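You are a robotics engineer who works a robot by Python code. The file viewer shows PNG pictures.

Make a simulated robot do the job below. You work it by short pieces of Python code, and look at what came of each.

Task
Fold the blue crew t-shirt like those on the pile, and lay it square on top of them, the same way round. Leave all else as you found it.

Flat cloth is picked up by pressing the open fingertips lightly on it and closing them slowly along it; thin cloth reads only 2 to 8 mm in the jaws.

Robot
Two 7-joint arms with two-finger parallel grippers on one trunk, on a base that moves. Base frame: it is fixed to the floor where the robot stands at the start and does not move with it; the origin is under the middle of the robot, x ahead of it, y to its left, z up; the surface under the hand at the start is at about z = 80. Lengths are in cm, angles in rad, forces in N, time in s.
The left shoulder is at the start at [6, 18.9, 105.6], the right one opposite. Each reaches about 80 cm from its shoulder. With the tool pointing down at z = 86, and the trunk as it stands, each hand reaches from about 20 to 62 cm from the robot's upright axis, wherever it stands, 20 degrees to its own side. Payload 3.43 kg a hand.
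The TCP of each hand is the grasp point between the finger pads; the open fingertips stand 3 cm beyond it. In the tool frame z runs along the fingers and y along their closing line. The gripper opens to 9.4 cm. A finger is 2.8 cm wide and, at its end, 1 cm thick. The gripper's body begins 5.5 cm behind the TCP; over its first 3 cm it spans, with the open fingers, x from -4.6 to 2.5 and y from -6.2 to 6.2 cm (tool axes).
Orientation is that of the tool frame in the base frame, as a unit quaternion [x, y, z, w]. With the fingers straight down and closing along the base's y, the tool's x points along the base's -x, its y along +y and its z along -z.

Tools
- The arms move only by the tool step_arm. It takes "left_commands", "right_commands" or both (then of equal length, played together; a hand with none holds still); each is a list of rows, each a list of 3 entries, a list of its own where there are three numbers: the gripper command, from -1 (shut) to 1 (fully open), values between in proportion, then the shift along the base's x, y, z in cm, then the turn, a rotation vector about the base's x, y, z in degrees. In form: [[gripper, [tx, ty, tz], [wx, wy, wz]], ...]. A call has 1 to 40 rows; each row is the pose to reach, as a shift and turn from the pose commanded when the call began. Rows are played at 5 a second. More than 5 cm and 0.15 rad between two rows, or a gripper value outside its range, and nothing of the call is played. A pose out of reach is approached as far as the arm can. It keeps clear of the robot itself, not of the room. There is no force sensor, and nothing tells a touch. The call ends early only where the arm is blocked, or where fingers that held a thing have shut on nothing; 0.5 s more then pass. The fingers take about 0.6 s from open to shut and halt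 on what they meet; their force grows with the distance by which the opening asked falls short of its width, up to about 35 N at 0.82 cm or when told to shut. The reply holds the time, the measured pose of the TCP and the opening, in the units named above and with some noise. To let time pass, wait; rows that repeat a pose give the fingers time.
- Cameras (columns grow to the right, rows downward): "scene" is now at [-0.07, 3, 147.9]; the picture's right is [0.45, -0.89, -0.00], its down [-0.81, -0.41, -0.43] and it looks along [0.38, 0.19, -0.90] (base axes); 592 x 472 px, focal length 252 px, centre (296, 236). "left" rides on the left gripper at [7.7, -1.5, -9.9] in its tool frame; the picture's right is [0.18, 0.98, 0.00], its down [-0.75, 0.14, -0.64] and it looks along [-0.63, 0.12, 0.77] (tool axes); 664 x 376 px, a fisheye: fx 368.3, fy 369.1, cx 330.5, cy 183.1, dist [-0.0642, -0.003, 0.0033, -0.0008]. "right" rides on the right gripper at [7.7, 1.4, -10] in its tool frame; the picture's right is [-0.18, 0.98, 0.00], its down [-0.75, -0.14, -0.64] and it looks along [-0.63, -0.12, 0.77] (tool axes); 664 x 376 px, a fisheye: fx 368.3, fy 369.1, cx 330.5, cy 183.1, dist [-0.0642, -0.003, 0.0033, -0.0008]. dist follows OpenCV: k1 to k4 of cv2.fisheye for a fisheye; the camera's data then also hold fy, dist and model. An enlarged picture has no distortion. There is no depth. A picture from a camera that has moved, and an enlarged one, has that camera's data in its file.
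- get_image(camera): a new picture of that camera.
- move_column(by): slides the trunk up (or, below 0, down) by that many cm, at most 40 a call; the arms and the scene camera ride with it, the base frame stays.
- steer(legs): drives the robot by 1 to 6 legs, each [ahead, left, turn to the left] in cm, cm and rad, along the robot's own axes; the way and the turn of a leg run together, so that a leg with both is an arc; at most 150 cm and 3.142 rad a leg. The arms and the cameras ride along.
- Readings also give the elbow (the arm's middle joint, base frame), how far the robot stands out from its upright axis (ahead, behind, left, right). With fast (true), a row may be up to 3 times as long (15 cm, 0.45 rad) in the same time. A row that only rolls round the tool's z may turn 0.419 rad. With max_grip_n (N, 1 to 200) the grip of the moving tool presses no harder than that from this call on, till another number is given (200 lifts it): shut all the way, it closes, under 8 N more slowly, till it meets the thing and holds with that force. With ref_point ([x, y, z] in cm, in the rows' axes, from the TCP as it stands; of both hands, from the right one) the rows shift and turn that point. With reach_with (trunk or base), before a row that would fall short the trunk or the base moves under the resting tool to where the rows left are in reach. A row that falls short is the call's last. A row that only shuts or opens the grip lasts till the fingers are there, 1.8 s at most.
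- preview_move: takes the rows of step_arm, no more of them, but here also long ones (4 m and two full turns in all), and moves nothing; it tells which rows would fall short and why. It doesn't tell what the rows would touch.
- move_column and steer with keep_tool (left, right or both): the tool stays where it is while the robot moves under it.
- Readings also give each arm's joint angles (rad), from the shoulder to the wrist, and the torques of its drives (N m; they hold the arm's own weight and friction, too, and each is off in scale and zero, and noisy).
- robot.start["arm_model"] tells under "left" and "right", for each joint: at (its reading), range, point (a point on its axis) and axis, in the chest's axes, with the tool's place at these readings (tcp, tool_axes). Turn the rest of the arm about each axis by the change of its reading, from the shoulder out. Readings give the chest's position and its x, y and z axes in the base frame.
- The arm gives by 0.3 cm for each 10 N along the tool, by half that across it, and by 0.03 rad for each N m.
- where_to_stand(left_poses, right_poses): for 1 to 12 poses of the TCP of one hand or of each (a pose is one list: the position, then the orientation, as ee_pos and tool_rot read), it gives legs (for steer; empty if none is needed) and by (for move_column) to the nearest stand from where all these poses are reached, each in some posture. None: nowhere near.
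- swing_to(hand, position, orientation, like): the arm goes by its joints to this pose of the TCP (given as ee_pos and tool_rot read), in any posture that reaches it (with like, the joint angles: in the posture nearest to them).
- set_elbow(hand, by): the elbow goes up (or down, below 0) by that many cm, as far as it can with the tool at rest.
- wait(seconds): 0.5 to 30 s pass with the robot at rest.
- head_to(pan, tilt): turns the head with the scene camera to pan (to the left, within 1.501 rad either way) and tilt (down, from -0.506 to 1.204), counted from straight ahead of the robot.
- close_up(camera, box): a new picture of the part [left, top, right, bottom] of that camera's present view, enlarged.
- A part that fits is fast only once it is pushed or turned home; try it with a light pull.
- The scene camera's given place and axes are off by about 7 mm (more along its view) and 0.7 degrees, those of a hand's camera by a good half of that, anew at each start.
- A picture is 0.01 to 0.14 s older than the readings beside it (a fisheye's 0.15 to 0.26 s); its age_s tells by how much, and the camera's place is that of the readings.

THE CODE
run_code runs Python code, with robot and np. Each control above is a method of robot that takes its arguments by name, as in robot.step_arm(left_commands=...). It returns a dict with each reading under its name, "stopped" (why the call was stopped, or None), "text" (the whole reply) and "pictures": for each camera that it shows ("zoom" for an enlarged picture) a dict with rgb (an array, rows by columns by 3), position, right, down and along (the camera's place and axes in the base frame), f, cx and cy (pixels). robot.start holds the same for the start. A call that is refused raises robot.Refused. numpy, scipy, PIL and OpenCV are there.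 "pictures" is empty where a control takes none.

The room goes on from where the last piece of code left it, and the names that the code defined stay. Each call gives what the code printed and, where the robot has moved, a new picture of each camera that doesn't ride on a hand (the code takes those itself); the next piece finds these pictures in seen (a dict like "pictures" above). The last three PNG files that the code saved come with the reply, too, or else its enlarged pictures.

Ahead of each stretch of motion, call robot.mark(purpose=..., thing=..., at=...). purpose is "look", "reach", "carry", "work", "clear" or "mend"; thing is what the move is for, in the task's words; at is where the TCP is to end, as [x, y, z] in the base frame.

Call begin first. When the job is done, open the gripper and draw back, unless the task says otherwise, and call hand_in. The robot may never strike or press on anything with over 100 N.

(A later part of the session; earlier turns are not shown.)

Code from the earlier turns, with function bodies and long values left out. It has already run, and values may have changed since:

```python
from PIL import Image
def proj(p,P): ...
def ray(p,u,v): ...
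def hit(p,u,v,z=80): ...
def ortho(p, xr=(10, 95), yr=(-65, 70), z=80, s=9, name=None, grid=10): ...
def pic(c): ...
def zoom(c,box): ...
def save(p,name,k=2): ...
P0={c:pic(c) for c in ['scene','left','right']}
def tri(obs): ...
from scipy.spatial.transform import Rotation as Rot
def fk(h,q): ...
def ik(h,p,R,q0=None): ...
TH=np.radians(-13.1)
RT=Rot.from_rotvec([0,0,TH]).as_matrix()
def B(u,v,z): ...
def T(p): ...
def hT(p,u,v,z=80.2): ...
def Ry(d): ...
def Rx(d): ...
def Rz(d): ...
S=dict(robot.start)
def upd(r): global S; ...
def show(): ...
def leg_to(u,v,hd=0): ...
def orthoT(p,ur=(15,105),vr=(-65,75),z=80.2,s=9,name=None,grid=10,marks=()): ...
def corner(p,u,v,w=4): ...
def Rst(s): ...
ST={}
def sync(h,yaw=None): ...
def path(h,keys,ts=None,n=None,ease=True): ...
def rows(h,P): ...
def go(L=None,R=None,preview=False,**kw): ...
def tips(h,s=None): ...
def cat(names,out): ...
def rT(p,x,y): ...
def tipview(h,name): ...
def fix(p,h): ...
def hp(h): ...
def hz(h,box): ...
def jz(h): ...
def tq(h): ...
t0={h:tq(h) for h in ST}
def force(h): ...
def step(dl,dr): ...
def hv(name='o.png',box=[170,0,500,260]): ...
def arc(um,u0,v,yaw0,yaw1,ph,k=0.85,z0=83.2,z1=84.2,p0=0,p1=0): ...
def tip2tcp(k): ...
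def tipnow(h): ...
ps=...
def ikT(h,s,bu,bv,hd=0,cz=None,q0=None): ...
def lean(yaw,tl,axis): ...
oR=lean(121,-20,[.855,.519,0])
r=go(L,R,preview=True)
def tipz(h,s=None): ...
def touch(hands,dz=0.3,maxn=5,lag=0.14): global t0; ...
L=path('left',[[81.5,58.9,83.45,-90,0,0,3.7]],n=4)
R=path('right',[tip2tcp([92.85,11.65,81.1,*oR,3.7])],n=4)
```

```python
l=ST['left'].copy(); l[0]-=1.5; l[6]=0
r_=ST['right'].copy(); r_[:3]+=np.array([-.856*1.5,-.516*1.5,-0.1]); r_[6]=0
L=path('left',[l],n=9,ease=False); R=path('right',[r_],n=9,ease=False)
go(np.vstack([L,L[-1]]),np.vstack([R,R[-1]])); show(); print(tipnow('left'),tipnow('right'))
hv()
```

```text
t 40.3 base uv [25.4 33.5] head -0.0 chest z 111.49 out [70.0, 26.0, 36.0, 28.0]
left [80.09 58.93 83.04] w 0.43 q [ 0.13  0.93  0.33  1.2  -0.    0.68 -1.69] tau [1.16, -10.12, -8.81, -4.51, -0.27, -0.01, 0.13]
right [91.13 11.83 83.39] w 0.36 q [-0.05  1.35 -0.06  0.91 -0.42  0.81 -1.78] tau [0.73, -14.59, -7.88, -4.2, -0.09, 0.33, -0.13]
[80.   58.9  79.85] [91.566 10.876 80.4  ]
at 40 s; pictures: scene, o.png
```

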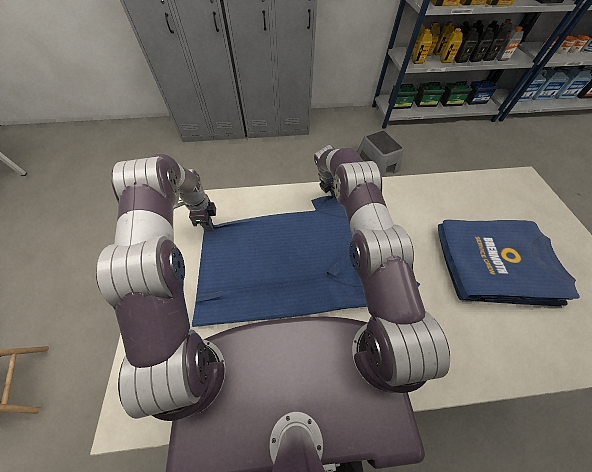

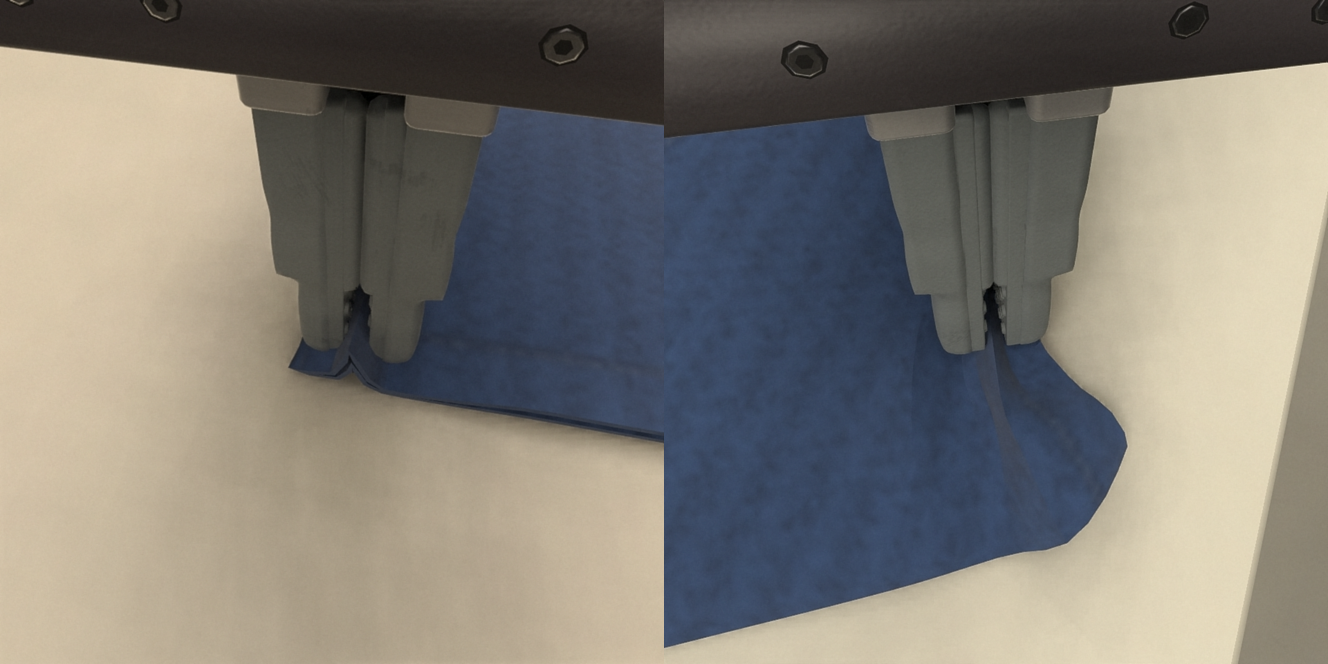

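```python
robot.mark(purpose='work',thing='fold the far side of the blue t-shirt',at=B(59.5,12,84.5).tolist())
oR2=lean(59,-36,[.519,.855,0]); print(oR,oR2)
def arc2(p0,p1,o0,o1,n,k=0.85):
    t=np.arange(1,n+1)/n; ph=np.pi*(0.5*t+0.25*(1-np.cos(np.pi*t))); f=(1-np.cos(ph))/2; g=ph/np.pi
    p0,p1,o0,o1=map(np.array,(p0,p1,o0,o1)); d=np.linalg.norm((p1-p0)[:2])/2; out=[]
    for fi,gi,a in zip(f,g,ph):
        p=p0+(p1-p0)*fi; p[2]+=k*d*np.sin(a); out.append(tip2tcp([*p,*(o0+(o1-o0)*gi),0]))
    return np.array(out)
L=arc2(tipnow('left'),[68.3,58.8,81.7],[-90,0,0],[-90,45,0],26)
R=arc2(tipnow('right'),[61.0,11.6,82.6],oR,oR2,26,k=0.8)
r=go(L,R,preview=True)
def look(box=[150,140,450,350],ur=(35,95),vr=(-15,66),z=80.5):
    global ps
    ps=zoom('scene',box); save(ps,'s.png',1.8)
    orthoT(ps,ur=ur,vr=vr,z=z,s=14,name='o1.png',grid=5)
if 'every row' in r['text']:
    go(L,R); show(); hv(box=[0,0,664,376]); look()
```

```text
[np.float64(119.44237830583414), np.float64(10.222673833354431), np.float64(-17.282720560356854)] [np.float64(53.37704049551551), np.float64(30.16284810774537), np.float64(-20.65658427687664)]
left hand would fall short: row 17, 18, 19, 20, 21, 22, 23, 24, 25, 26 (row 17: joint 2, 3, 7 at its end (1 is at the shoulder); short by 0.6 cm and 0.017 rad; another posture of the arm reaches the last pose; with reach_with the robot looks for a place from which the rows are in reach)
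at 40 s; pictures: scene
```

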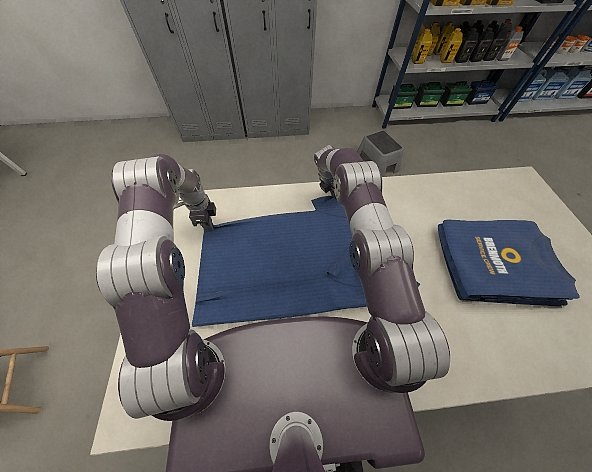

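```python
def shoulder(h):
    x,y,hd=S['robot x, y, heading']; return T(np.array([x,y,0])+Rot.from_rotvec([0,0,hd]).apply([6.0,18.85 if h=='left' else -18.9,0]))
def inplane(h,p,yaw,tl):
    d=np.array(p[:2])-shoulder(h)[:2]; return lean(yaw,-tl,[-d[1],d[0],0])
n=26; L0=arc2(tipnow('left'),[68.3,58.8,81.7],[-90,0,0],[-90,45,0],n); L=[]
for s in L0:
    p=s[:3]+RT.T@Rst(s)@np.array([0,0,3.]); L.append(tip2tcp([*p,*inplane('left',p,-90,s[4]),0]))
L=np.array(L); print(L[-1])
r=go(L,R,preview=True)
if 'every row' in r['text']:
    go(L,R); show(); hv(box=[0,0,664,376]); look()
```

```text
[ 66.21010022  58.43624332  83.82132034 -86.04521566  44.15751015
   9.7302486    0.        ]
every row is in reach
t 46.0 base uv [25.4 33.5] head -0.0 chest z 111.36 out [44.0, 26.0, 34.0, 27.0]
left [66.19 58.43 83.83] w 0.4 q [ 0.17  0.36  1.03  1.93  0.   -0.97 -1.74] tau [1.7, -6.84, -6.97, -1.74, -0.26, -0.66, 0.11]
right [59.52 12.51 85.01] w 0.36 q [-0.22 -0.13  1.39  1.87 -2.37  0.62  1.55] tau [0.25, -5.27, -6.68, -1.27, -0.05, 0.7, -0.05]
at 49 s; pictures: scene, o.png, s.png, o1.png
```

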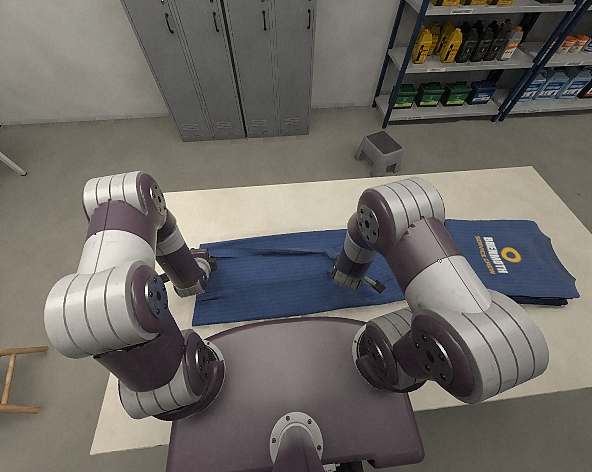

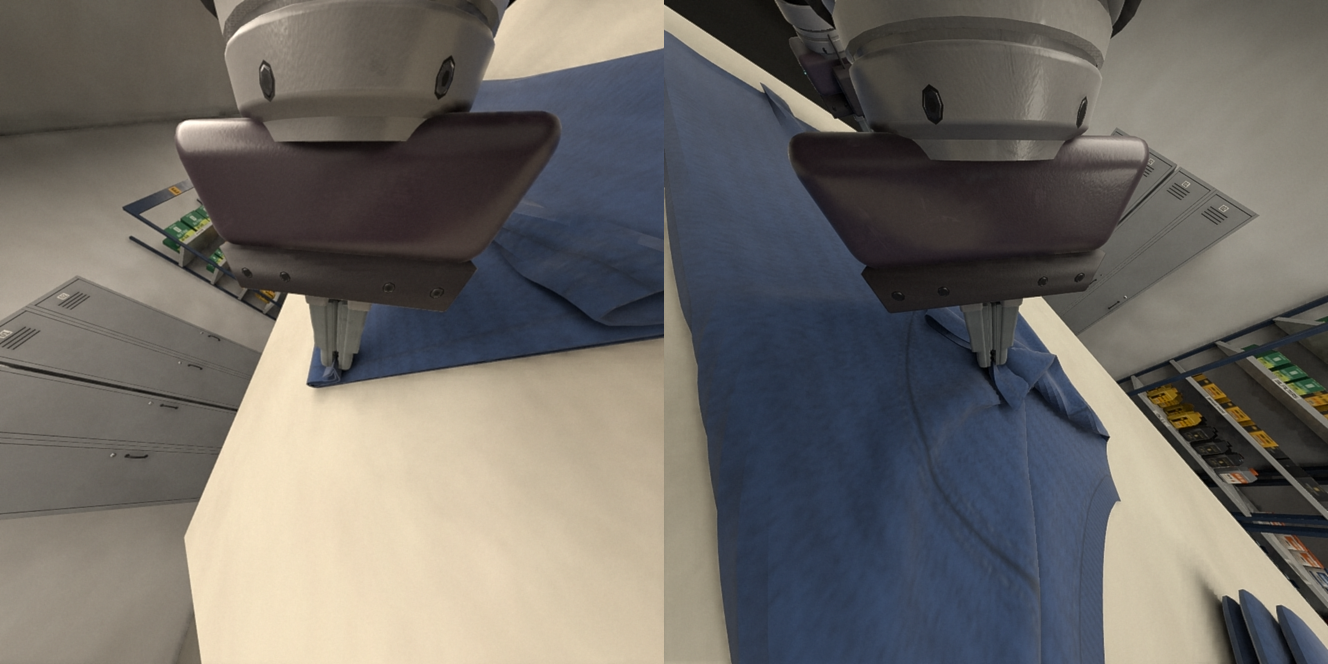

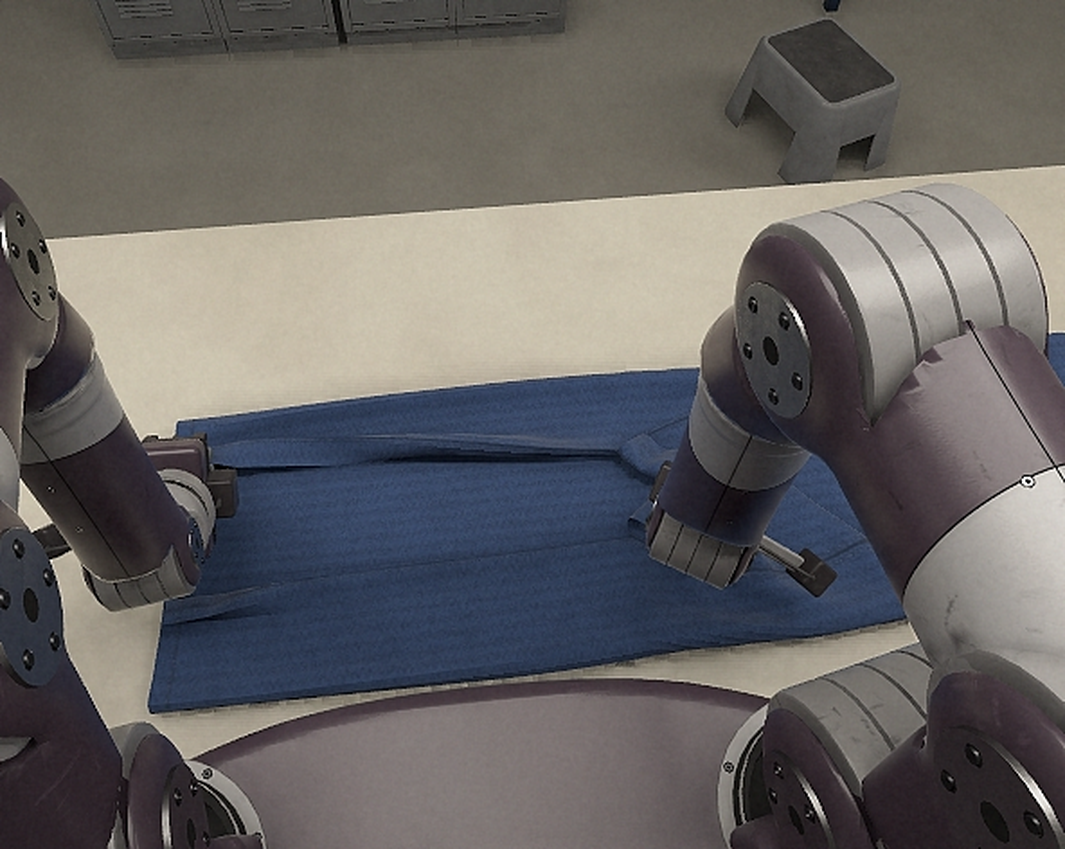

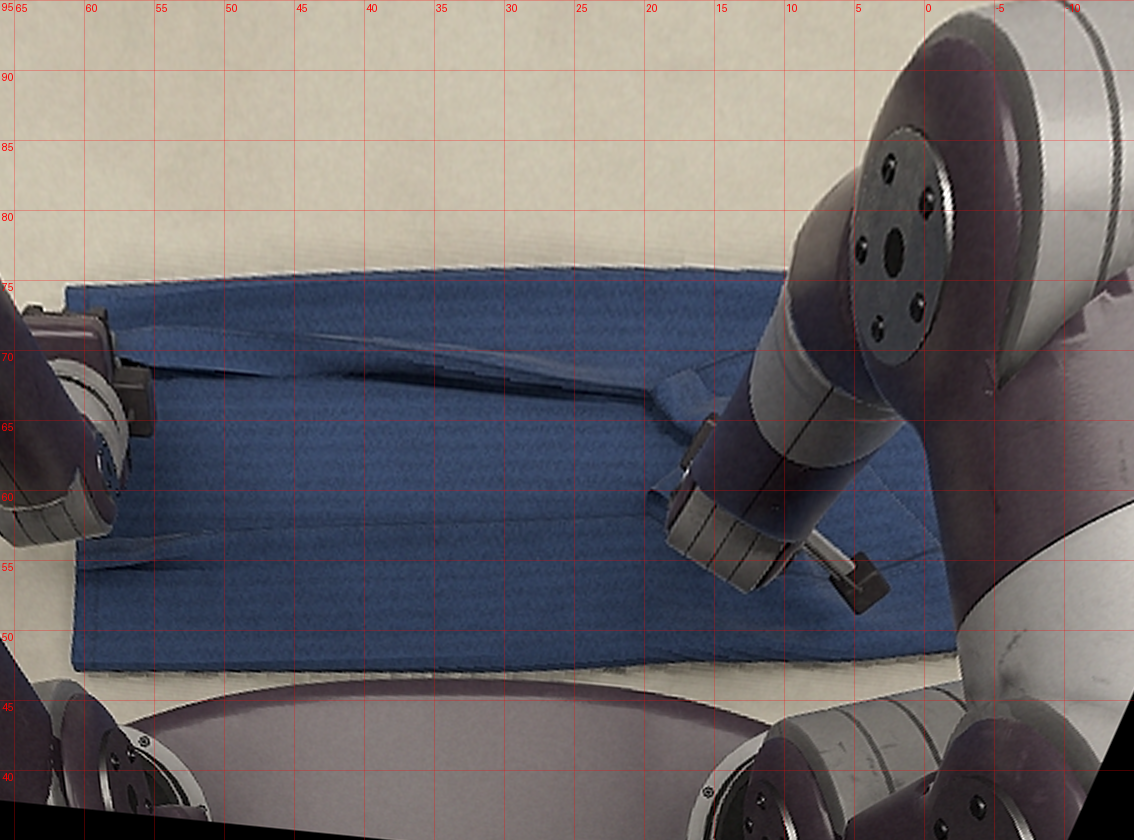

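```python
pz=hz('right',[0,0,400,260]); Image.fromarray(pz['rgb']).rotate(180).resize((1100,1100),Image.LANCZOS).save('a1.png')
pz2=hz('left',[0,0,400,376]); Image.fromarray(pz2['rgb']).rotate(180).resize((1000,1000),Image.LANCZOS).save('a2.png')
orthoT(pz,ur=(42,82),vr=(-15,25),z=80.6,s=22,name='o2.png',grid=5)
```

```text
at 50 s; pictures: a1.png, a2.png, o2.png
```

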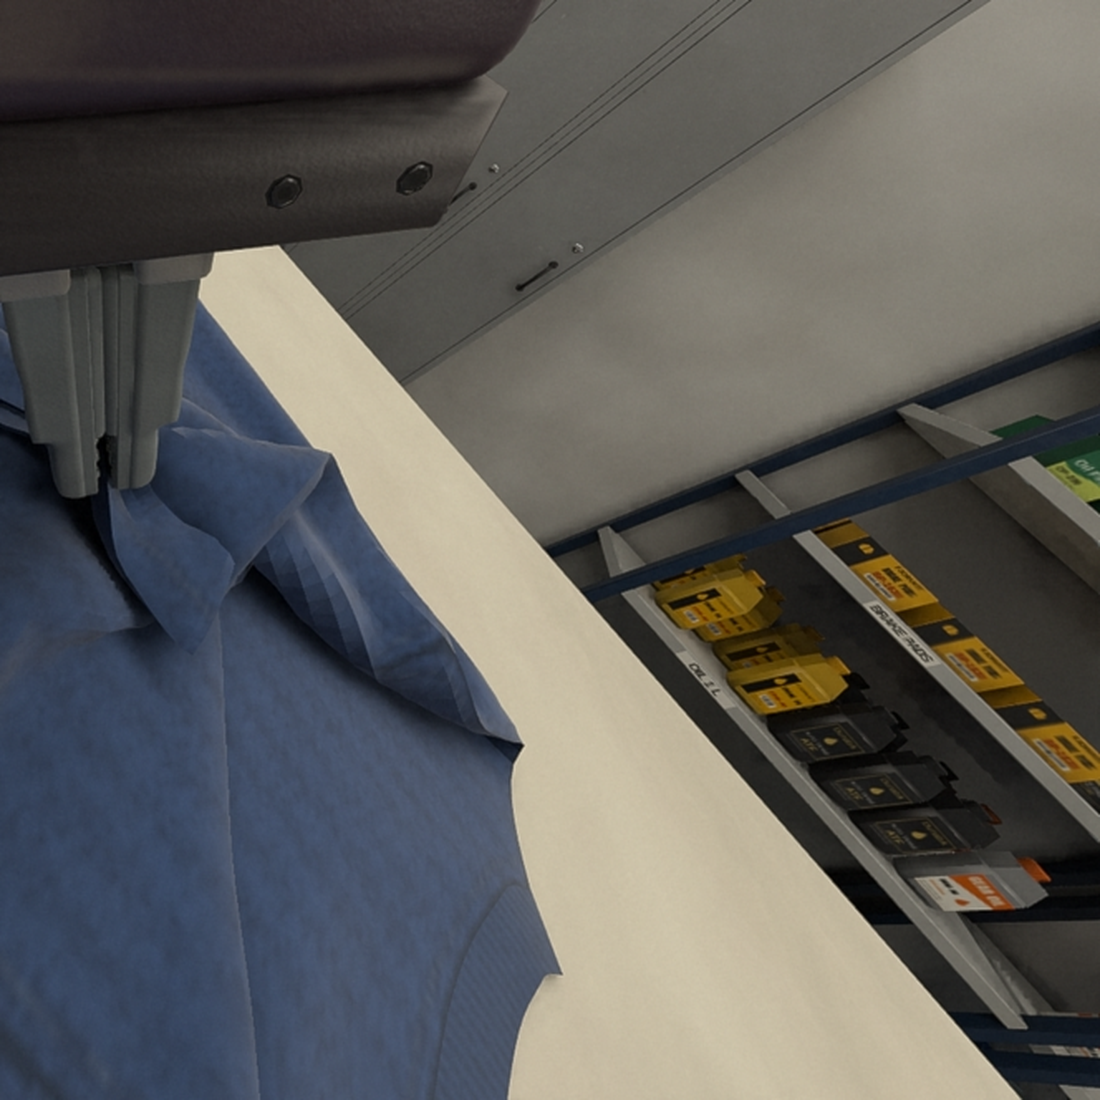

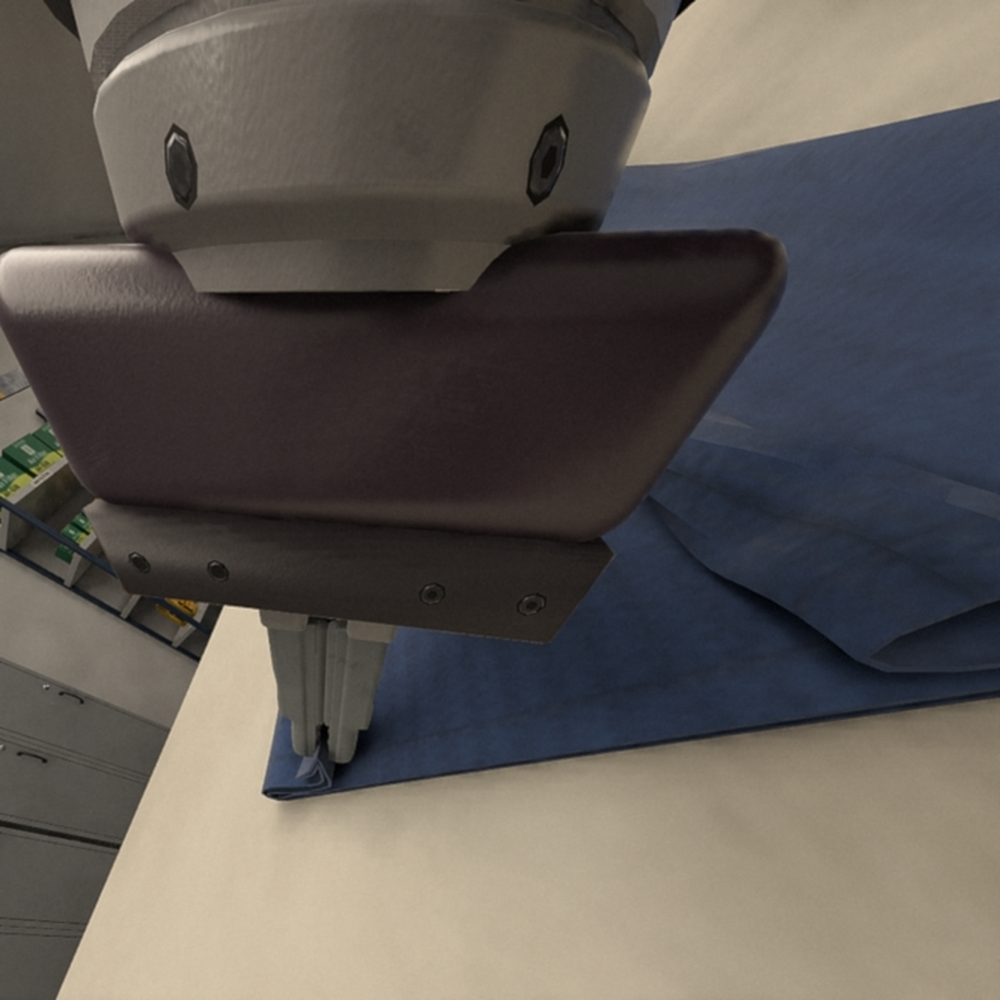

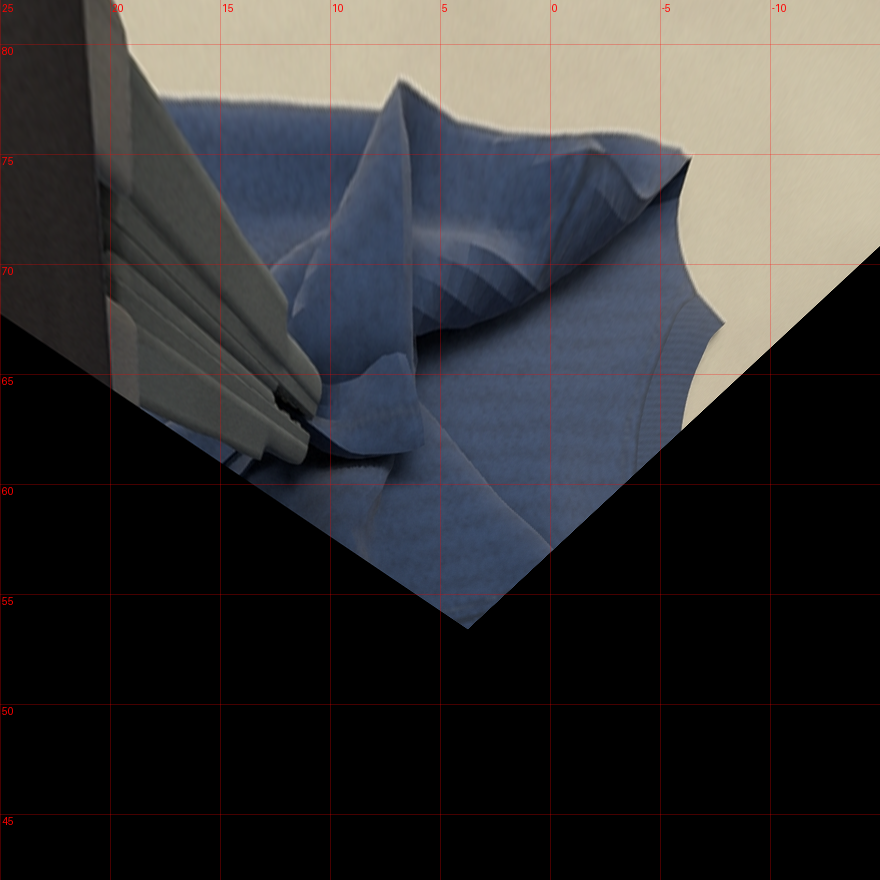

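```python
def track(h,P,every=3):
    x,y,hd=S['robot x, y, heading']; b=T([x,y,0]); q=np.array(S[h+'_joint angles'])
    for i,s in enumerate(P):
        q,e=ikT(h,s,b[0],b[1],np.degrees(hd-TH),q0=q)
        if i%every==0 or i==len(P)-1: print(h,i,q,e)
def kL(p,tl,w): return tip2tcp([*p,*inplane('left',p,-90,tl),w])
L=path('left',[kL([68.0,58.8,81.5],43,0),kL([67.0,58.8,81.4],28,2.0),kL([64.5,58.6,81.0],12,2.2),kL([61.3,58.5,81.0],4,2.2),kL([59.5,58.5,87],0,2.2)],n=22)
R=path('right',[tip2tcp([60.0,11.3,82.4,55,28,-20,0]),tip2tcp([59.0,11.3,82.2,60,18,-20,2.0]),tip2tcp([56.5,11.3,81.9,68,6,-16,2.2]),tip2tcp([54,11.3,82.0,78,-3,-8,2.2]),tip2tcp([55,10,89,90,0,0,2.2])],n=22)
track('right',R); track('left',L,6)
r=go(L,R,preview=True)
```

```text
right 0 [-0.23 -0.12  1.39  1.86 -2.36  0.62  1.55] 0.0
right 3 [-0.21 -0.13  1.38  1.88 -2.37  0.6   1.54] 0.0
right 6 [-0.21 -0.07  1.3   1.91 -2.29  0.55  1.44] 0.0
right 9 [-0.2   0.12  1.03  1.99 -2.05  0.43  1.14] 0.0
right 12 [-0.13  0.32  0.72  2.14 -1.88  0.29  0.8 ] 0.0
right 15 [-0.02  0.53  0.37  2.33 -1.76  0.16  0.44] 0.0
right 18 [ 0.1   0.62  0.01  2.55 -1.49  0.07 -0.08] 0.0
right 21 [ 0.19  0.43  0.02  2.55 -0.    0.15 -1.76] 0.0
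left 0 [ 0.17  0.38  1.02  1.92 -0.   -0.96 -1.74] 0.0
left 6 [ 0.18  0.36  0.96  1.94  0.   -0.8  -1.75] 0.0
left 12 [ 0.19  0.38  0.71  1.91 -0.01 -0.05 -1.75] 0.0
left 18 [ 0.21  0.34  0.63  1.98  0.    0.17 -1.78] 0.0
left 21 [ 0.22  0.24  0.57  2.04  0.    0.29 -1.79] 0.0
every row is in reach
at 50 s; pictures: scene
```

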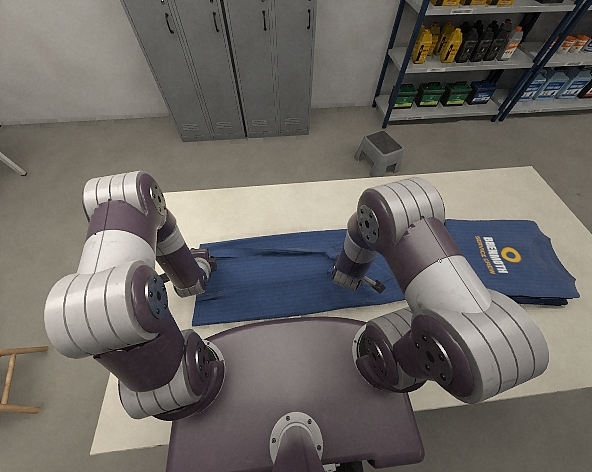

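```python
R=path('right',[tip2tcp([60.0,11.3,82.4,55,26,-20,0]),tip2tcp([59.0,11.3,82.2,60,12,-20,2.0]),tip2tcp([56.5,11.3,82.0,68,-3,-17,2.2]),tip2tcp([54,11.3,82.2,78,-14,-10,2.2]),tip2tcp([56,10,89,90,-10,0,2.2])],n=22)
track('right',R)
r=go(L,R,preview=True)
if 'every row' in r['text']:
    robot.mark(purpose='clear',thing='far side of the blue t-shirt',at=B(56,10,92).tolist())
    go(L,R); show(); hv(box=[0,0,664,376]); look()
```

```text
right 0 [-0.23 -0.12  1.39  1.86 -2.35  0.61  1.55] 0.0
right 3 [-0.21 -0.11  1.36  1.88 -2.34  0.58  1.52] 0.0
right 6 [-0.21 -0.01  1.21  1.92 -2.2   0.5   1.35] 0.0
right 9 [-0.19  0.31  0.77  2.06 -1.8   0.38  0.89] 0.0
right 12 [-0.13  0.63  0.27  2.27 -1.26  0.29  0.21] 0.0
right 15 [-0.04  0.77  0.01  2.36 -0.62  0.31 -0.66] 0.0
right 18 [ 0.06  0.71 -0.07  2.41 -0.31  0.34 -1.23] 0.0
right 21 [ 0.16  0.59 -0.14  2.44 -0.07  0.43 -1.67] 0.0
every row is in reach
t 54.7 base uv [25.4 33.5] head -0.0 chest z 111.11 out [39.0, 26.0, 35.0, 34.0]
left [59.53 58.47 90.04] w 2.05 q [ 0.21  0.21  0.58  2.05  0.01  0.3  -1.79] tau [1.7, -5.83, -7.63, -3.5, -0.25, -0.03, 0.11]
right [56.58 10.02 91.96] w 2.24 q [ 0.16  0.6  -0.19  2.47 -0.07  0.44 -1.67] tau [0.76, -9.54, -5.26, -1.92, 0.05, 0.3, -0.06]
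at 55 s; pictures: scene, o.png, s.png, o1.png
```

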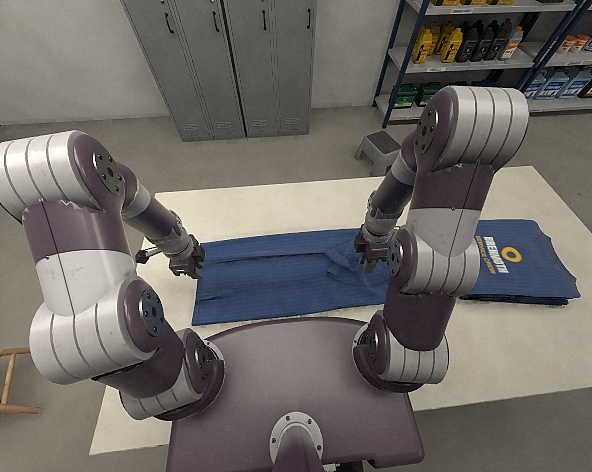

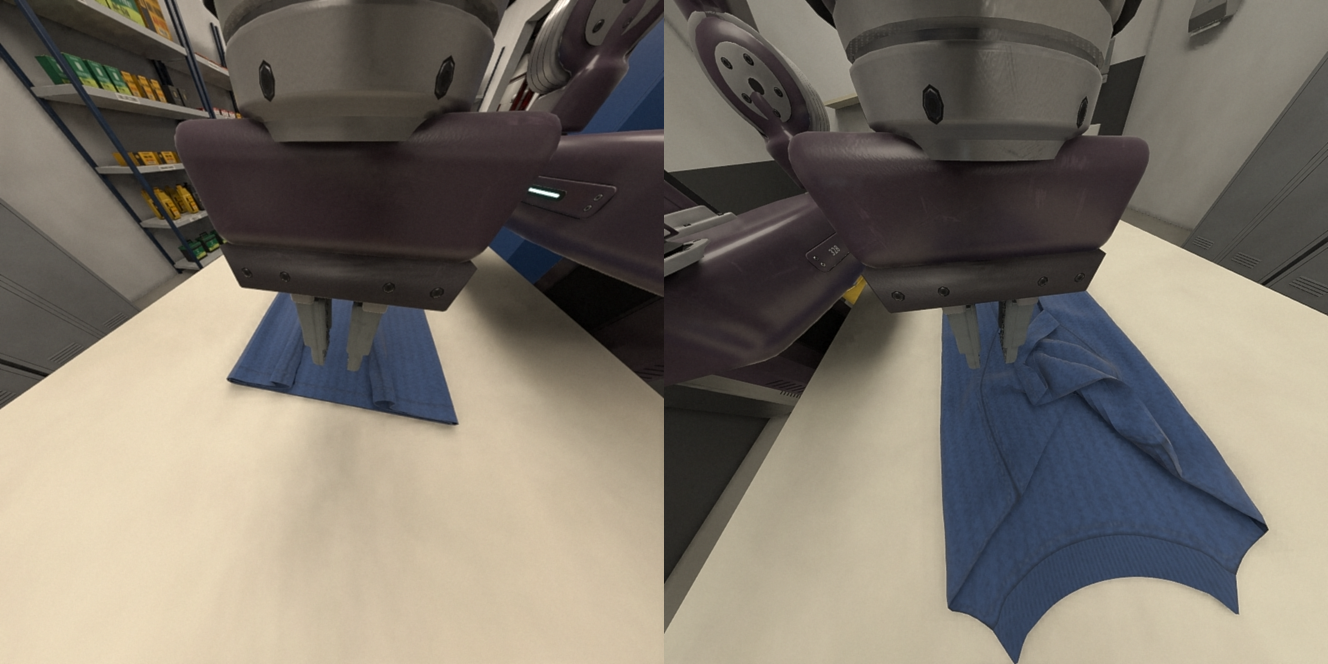

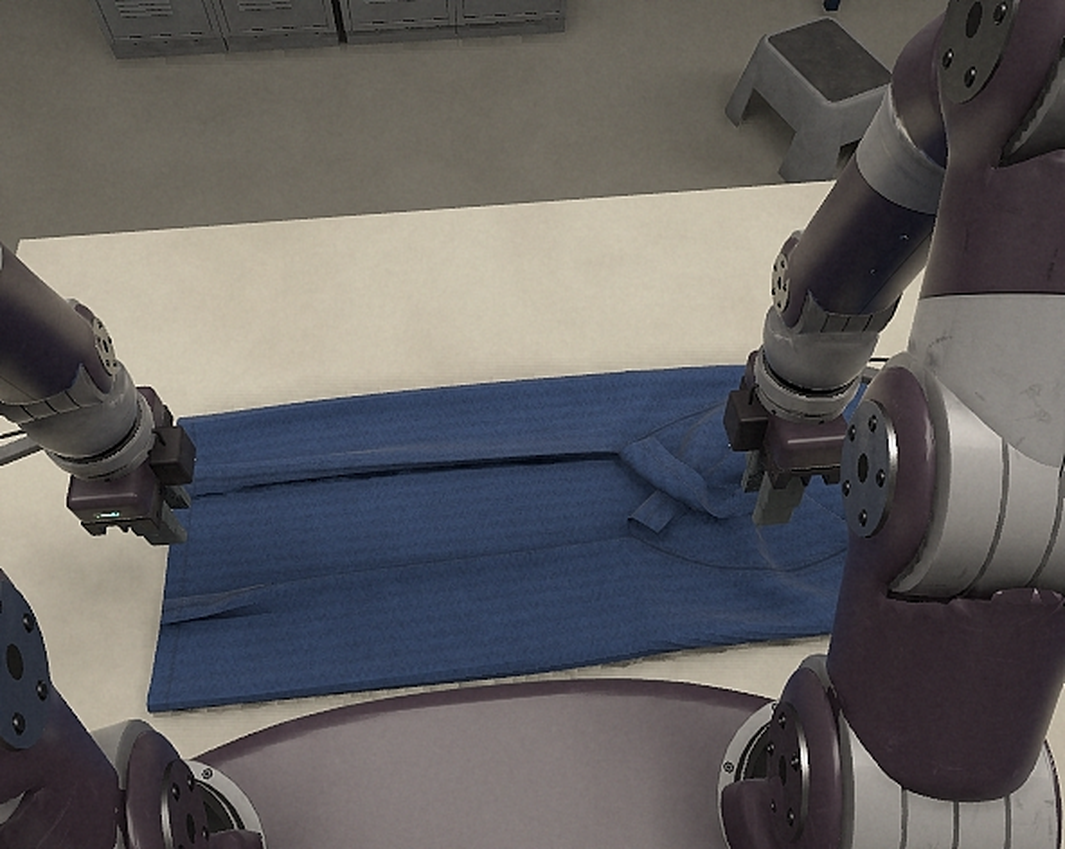

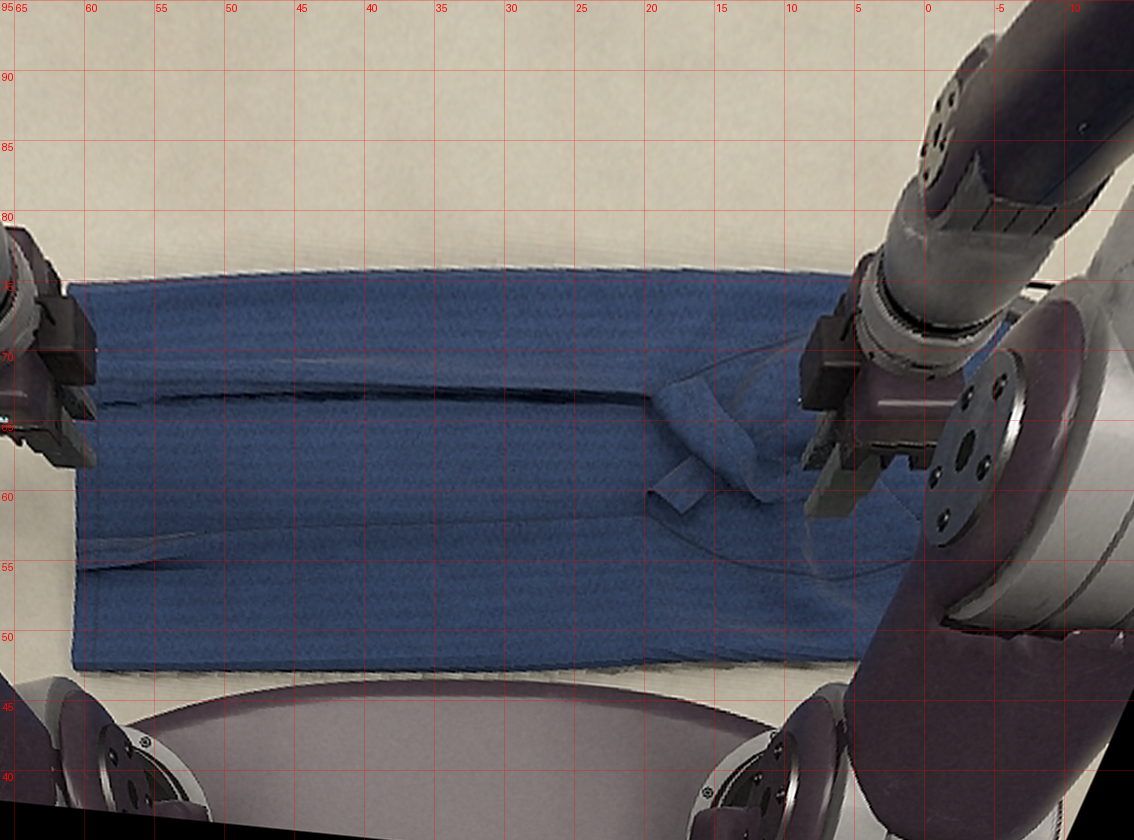

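```python
pz=hz('right',[100,0,380,200]); Image.fromarray(pz['rgb']).rotate(180).resize((1100,1100),Image.LANCZOS).save('a1.png')
pw=hz('right',[0,0,664,376]); orthoT(pw,ur=(42,82),vr=(-15,30),z=80.6,s=22,name='o2.png',grid=5)
pq=zoom('scene',[310,220,390,300]); save(pq,'a2.png',1.8)
```

```text
at 55 s; pictures: a1.png, o2.png, a2.png
```

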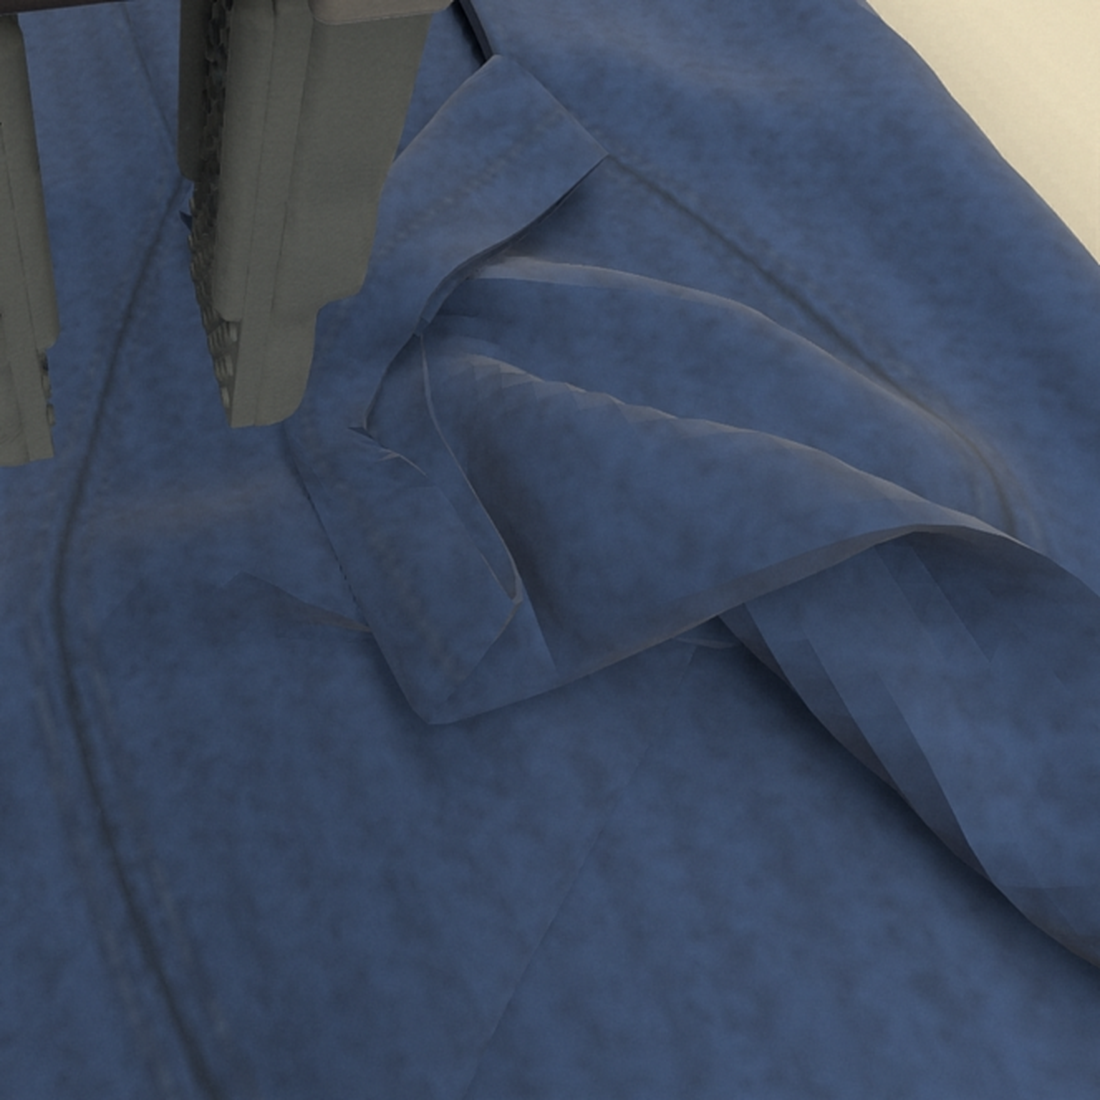

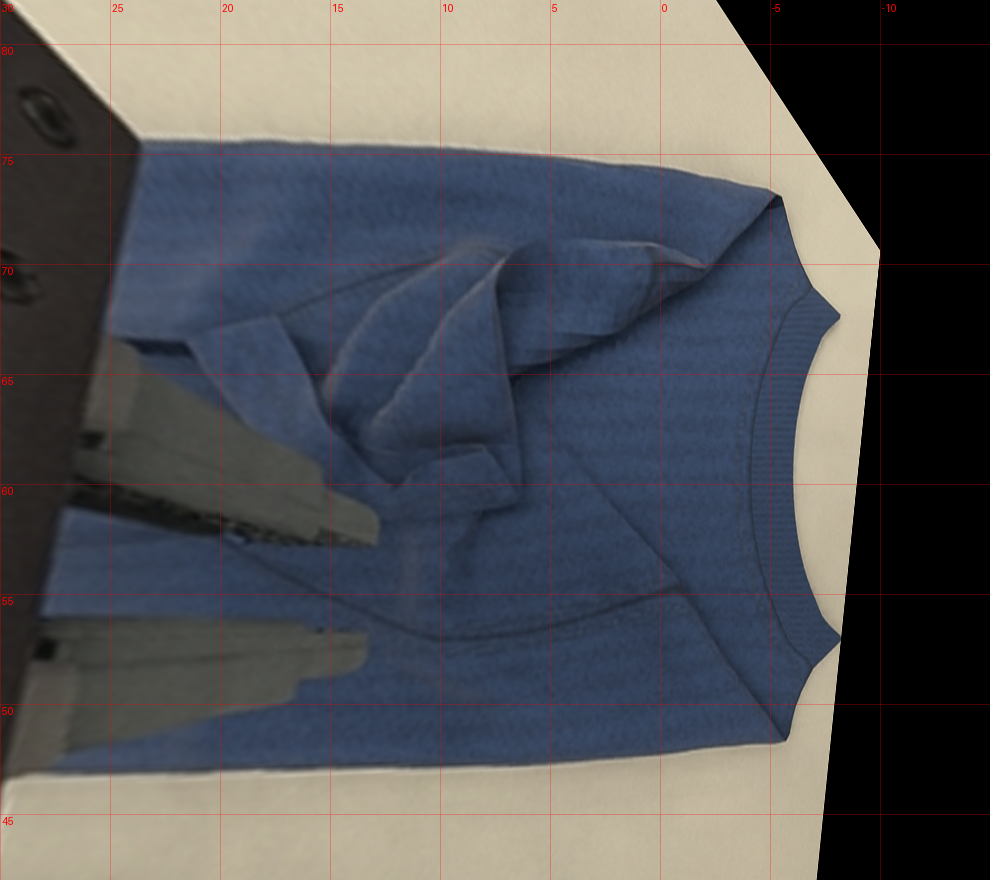

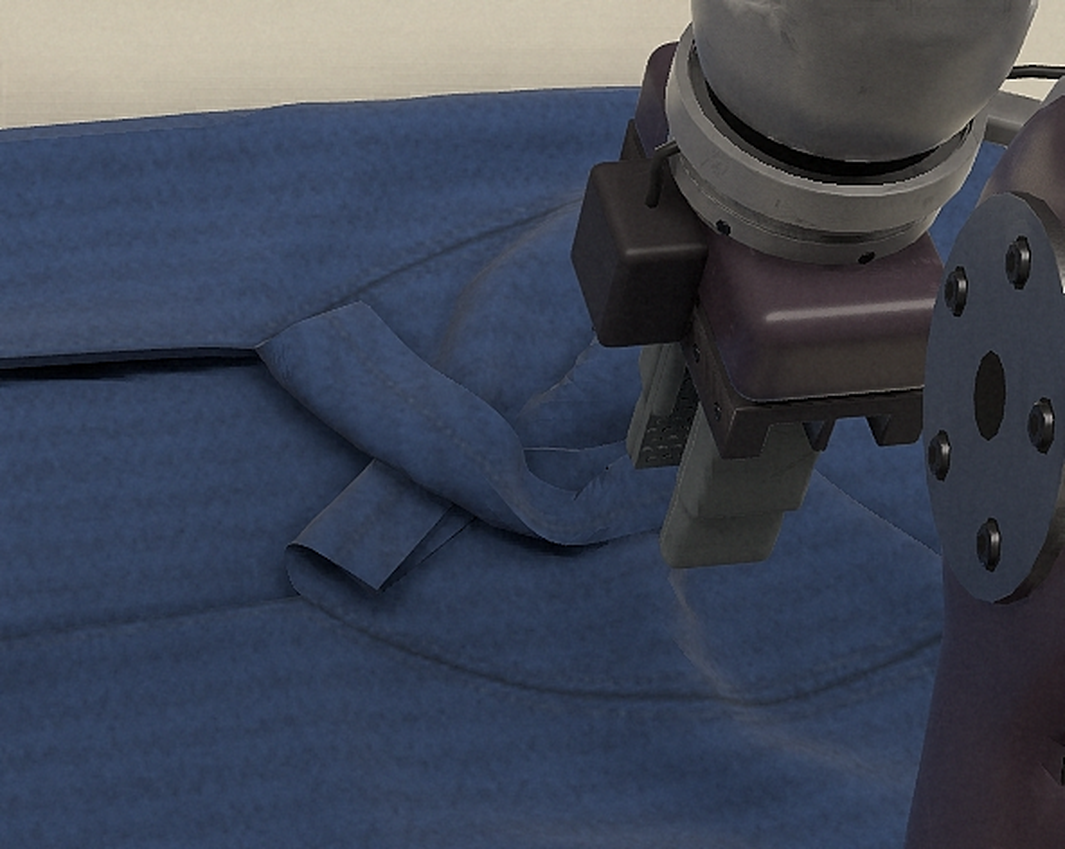

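```python
robot.mark(purpose='mend',thing='rumpled far sleeve of the blue t-shirt',at=B(60.2,7.6,84).tolist())
R=path('right',[tip2tcp([59.8,7.8,84.5,90,-2,0,4.4]),tip2tcp([60.2,7.5,81.0,90,0,0,4.4])],n=8)
go(R=R); show()
pz=hz('right',[150,0,480,220]); Image.fromarray(pz['rgb']).rotate(180).resize((1000,1000),Image.LANCZOS).save('a1.png')
```

```text
t 56.8 base uv [25.4 33.5] head -0.0 chest z 111.13 out [40.0, 26.0, 35.0, 37.0]
left [59.48 58.48 90.  ] w 2.05 q [ 0.22  0.21  0.58  2.05  0.01  0.3  -1.8 ] tau [1.36, -5.92, -7.58, -3.48, -0.24, 0.0, 0.07]
right [60.18  7.47 84.05] w 4.36 q [ 0.25  0.82 -0.09  2.37 -0.01  0.04 -1.81] tau [0.44, -9.96, -5.28, -0.91, 0.07, -0.05, -0.06]
at 57 s; pictures: scene, a1.png
```

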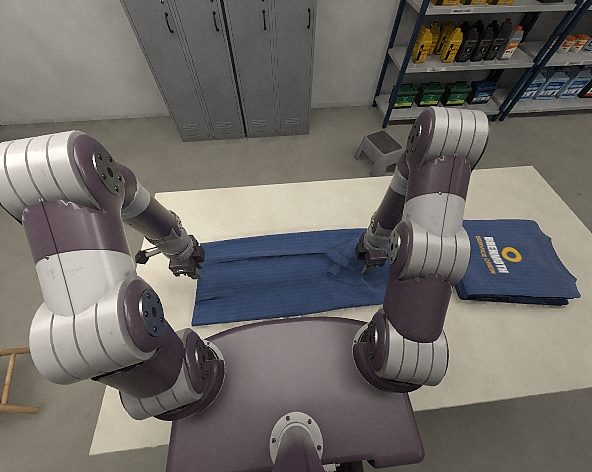

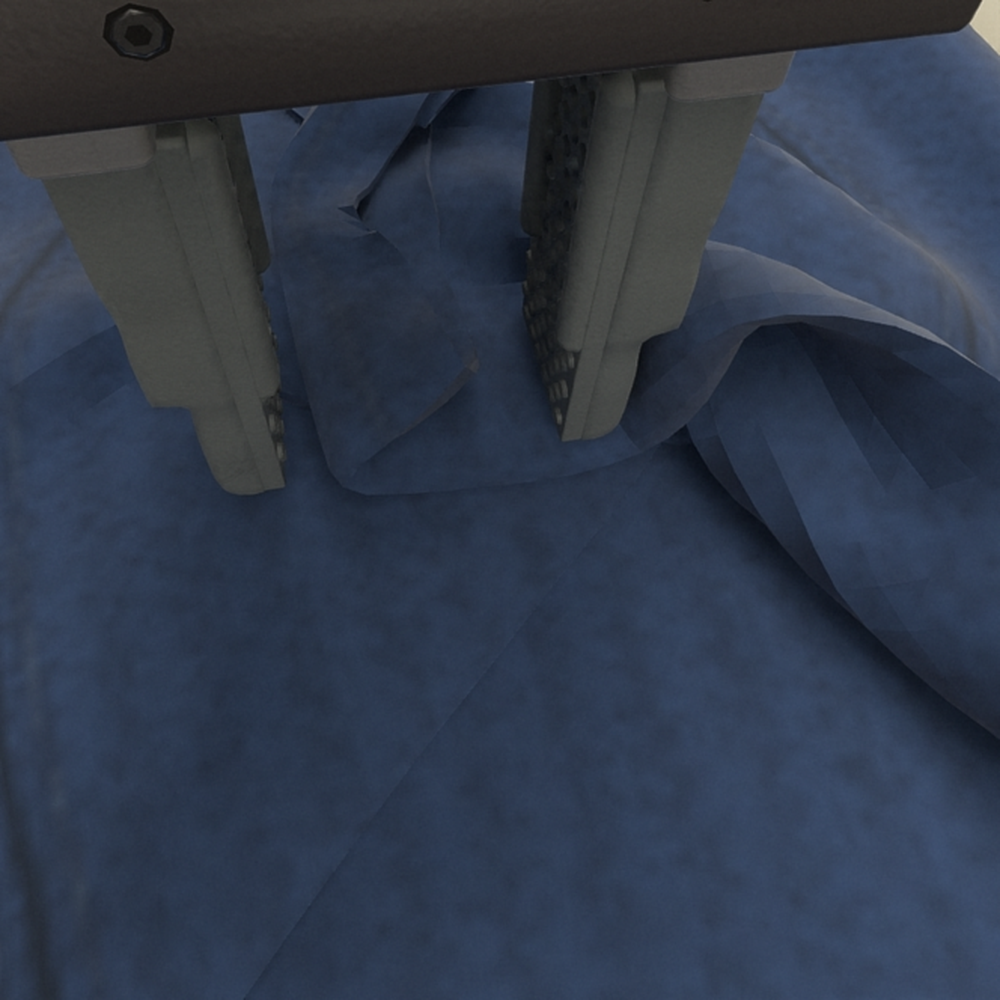

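```python
R=path('right',[tip2tcp([60.1,7.5,80.8,90,0,0,3.4]),tip2tcp([59.7,7.5,80.8,90,-2,0,0])],ts=[0.25,1],n=8,ease=False)
go(R=np.vstack([R,R[-1]])); show()
def rv(h='right',box=[100,0,480,240],name='a1.png'):
    pz=hz(h,box); Image.fromarray(pz['rgb']).rotate(180).resize((900,900),Image.LANCZOS).save(name); return pz
rv(name='a0.png')
if S['right_gripper_width']>0.15:
    R=path('right',[tip2tcp([58.5,7.5,82.2,90,-8,0,0]),tip2tcp([56,7.5,82.3,90,-12,0,0])],n=7)
    go(R=R); show(); rv()
    pw=hz('right',[0,0,664,376]); orthoT(pw,ur=(42,82),vr=(-15,30),z=80.6,s=22,name='o2.png',grid=5)
```

```text
t 59.3 base uv [25.4 33.5] head -0.0 chest z 111.12 out [40.0, 26.0, 35.0, 37.0]
left [59.49 58.48 90.  ] w 2.05 q [ 0.22  0.21  0.58  2.05  0.01  0.3  -1.8 ] tau [1.44, -6.02, -7.48, -3.41, -0.26, -0.01, 0.08]
right [59.85  7.47 83.85] w 0.73 q [ 0.25  0.83 -0.09  2.36 -0.05  0.07 -1.77] tau [0.34, -9.98, -4.73, -0.89, -0.06, 0.16, -0.03]
t 61.0 base uv [25.4 33.5] head -0.0 chest z 111.12 out [40.0, 26.0, 35.0, 37.0]
left [59.49 58.48 90.  ] w 2.05 q [ 0.21  0.21  0.58  2.05  0.01  0.3  -1.8 ] tau [1.42, -6.06, -7.55, -3.36, -0.24, -0.01, 0.06]
right [56.62  7.46 85.24] w 0.73 q [ 0.25  0.8  -0.09  2.35 -0.17  0.29 -1.65] tau [0.27, -10.37, -5.05, -0.78, -0.04, 0.39, -0.06]
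at 61 s; pictures: scene, a0.png, a1.png, o2.png
```

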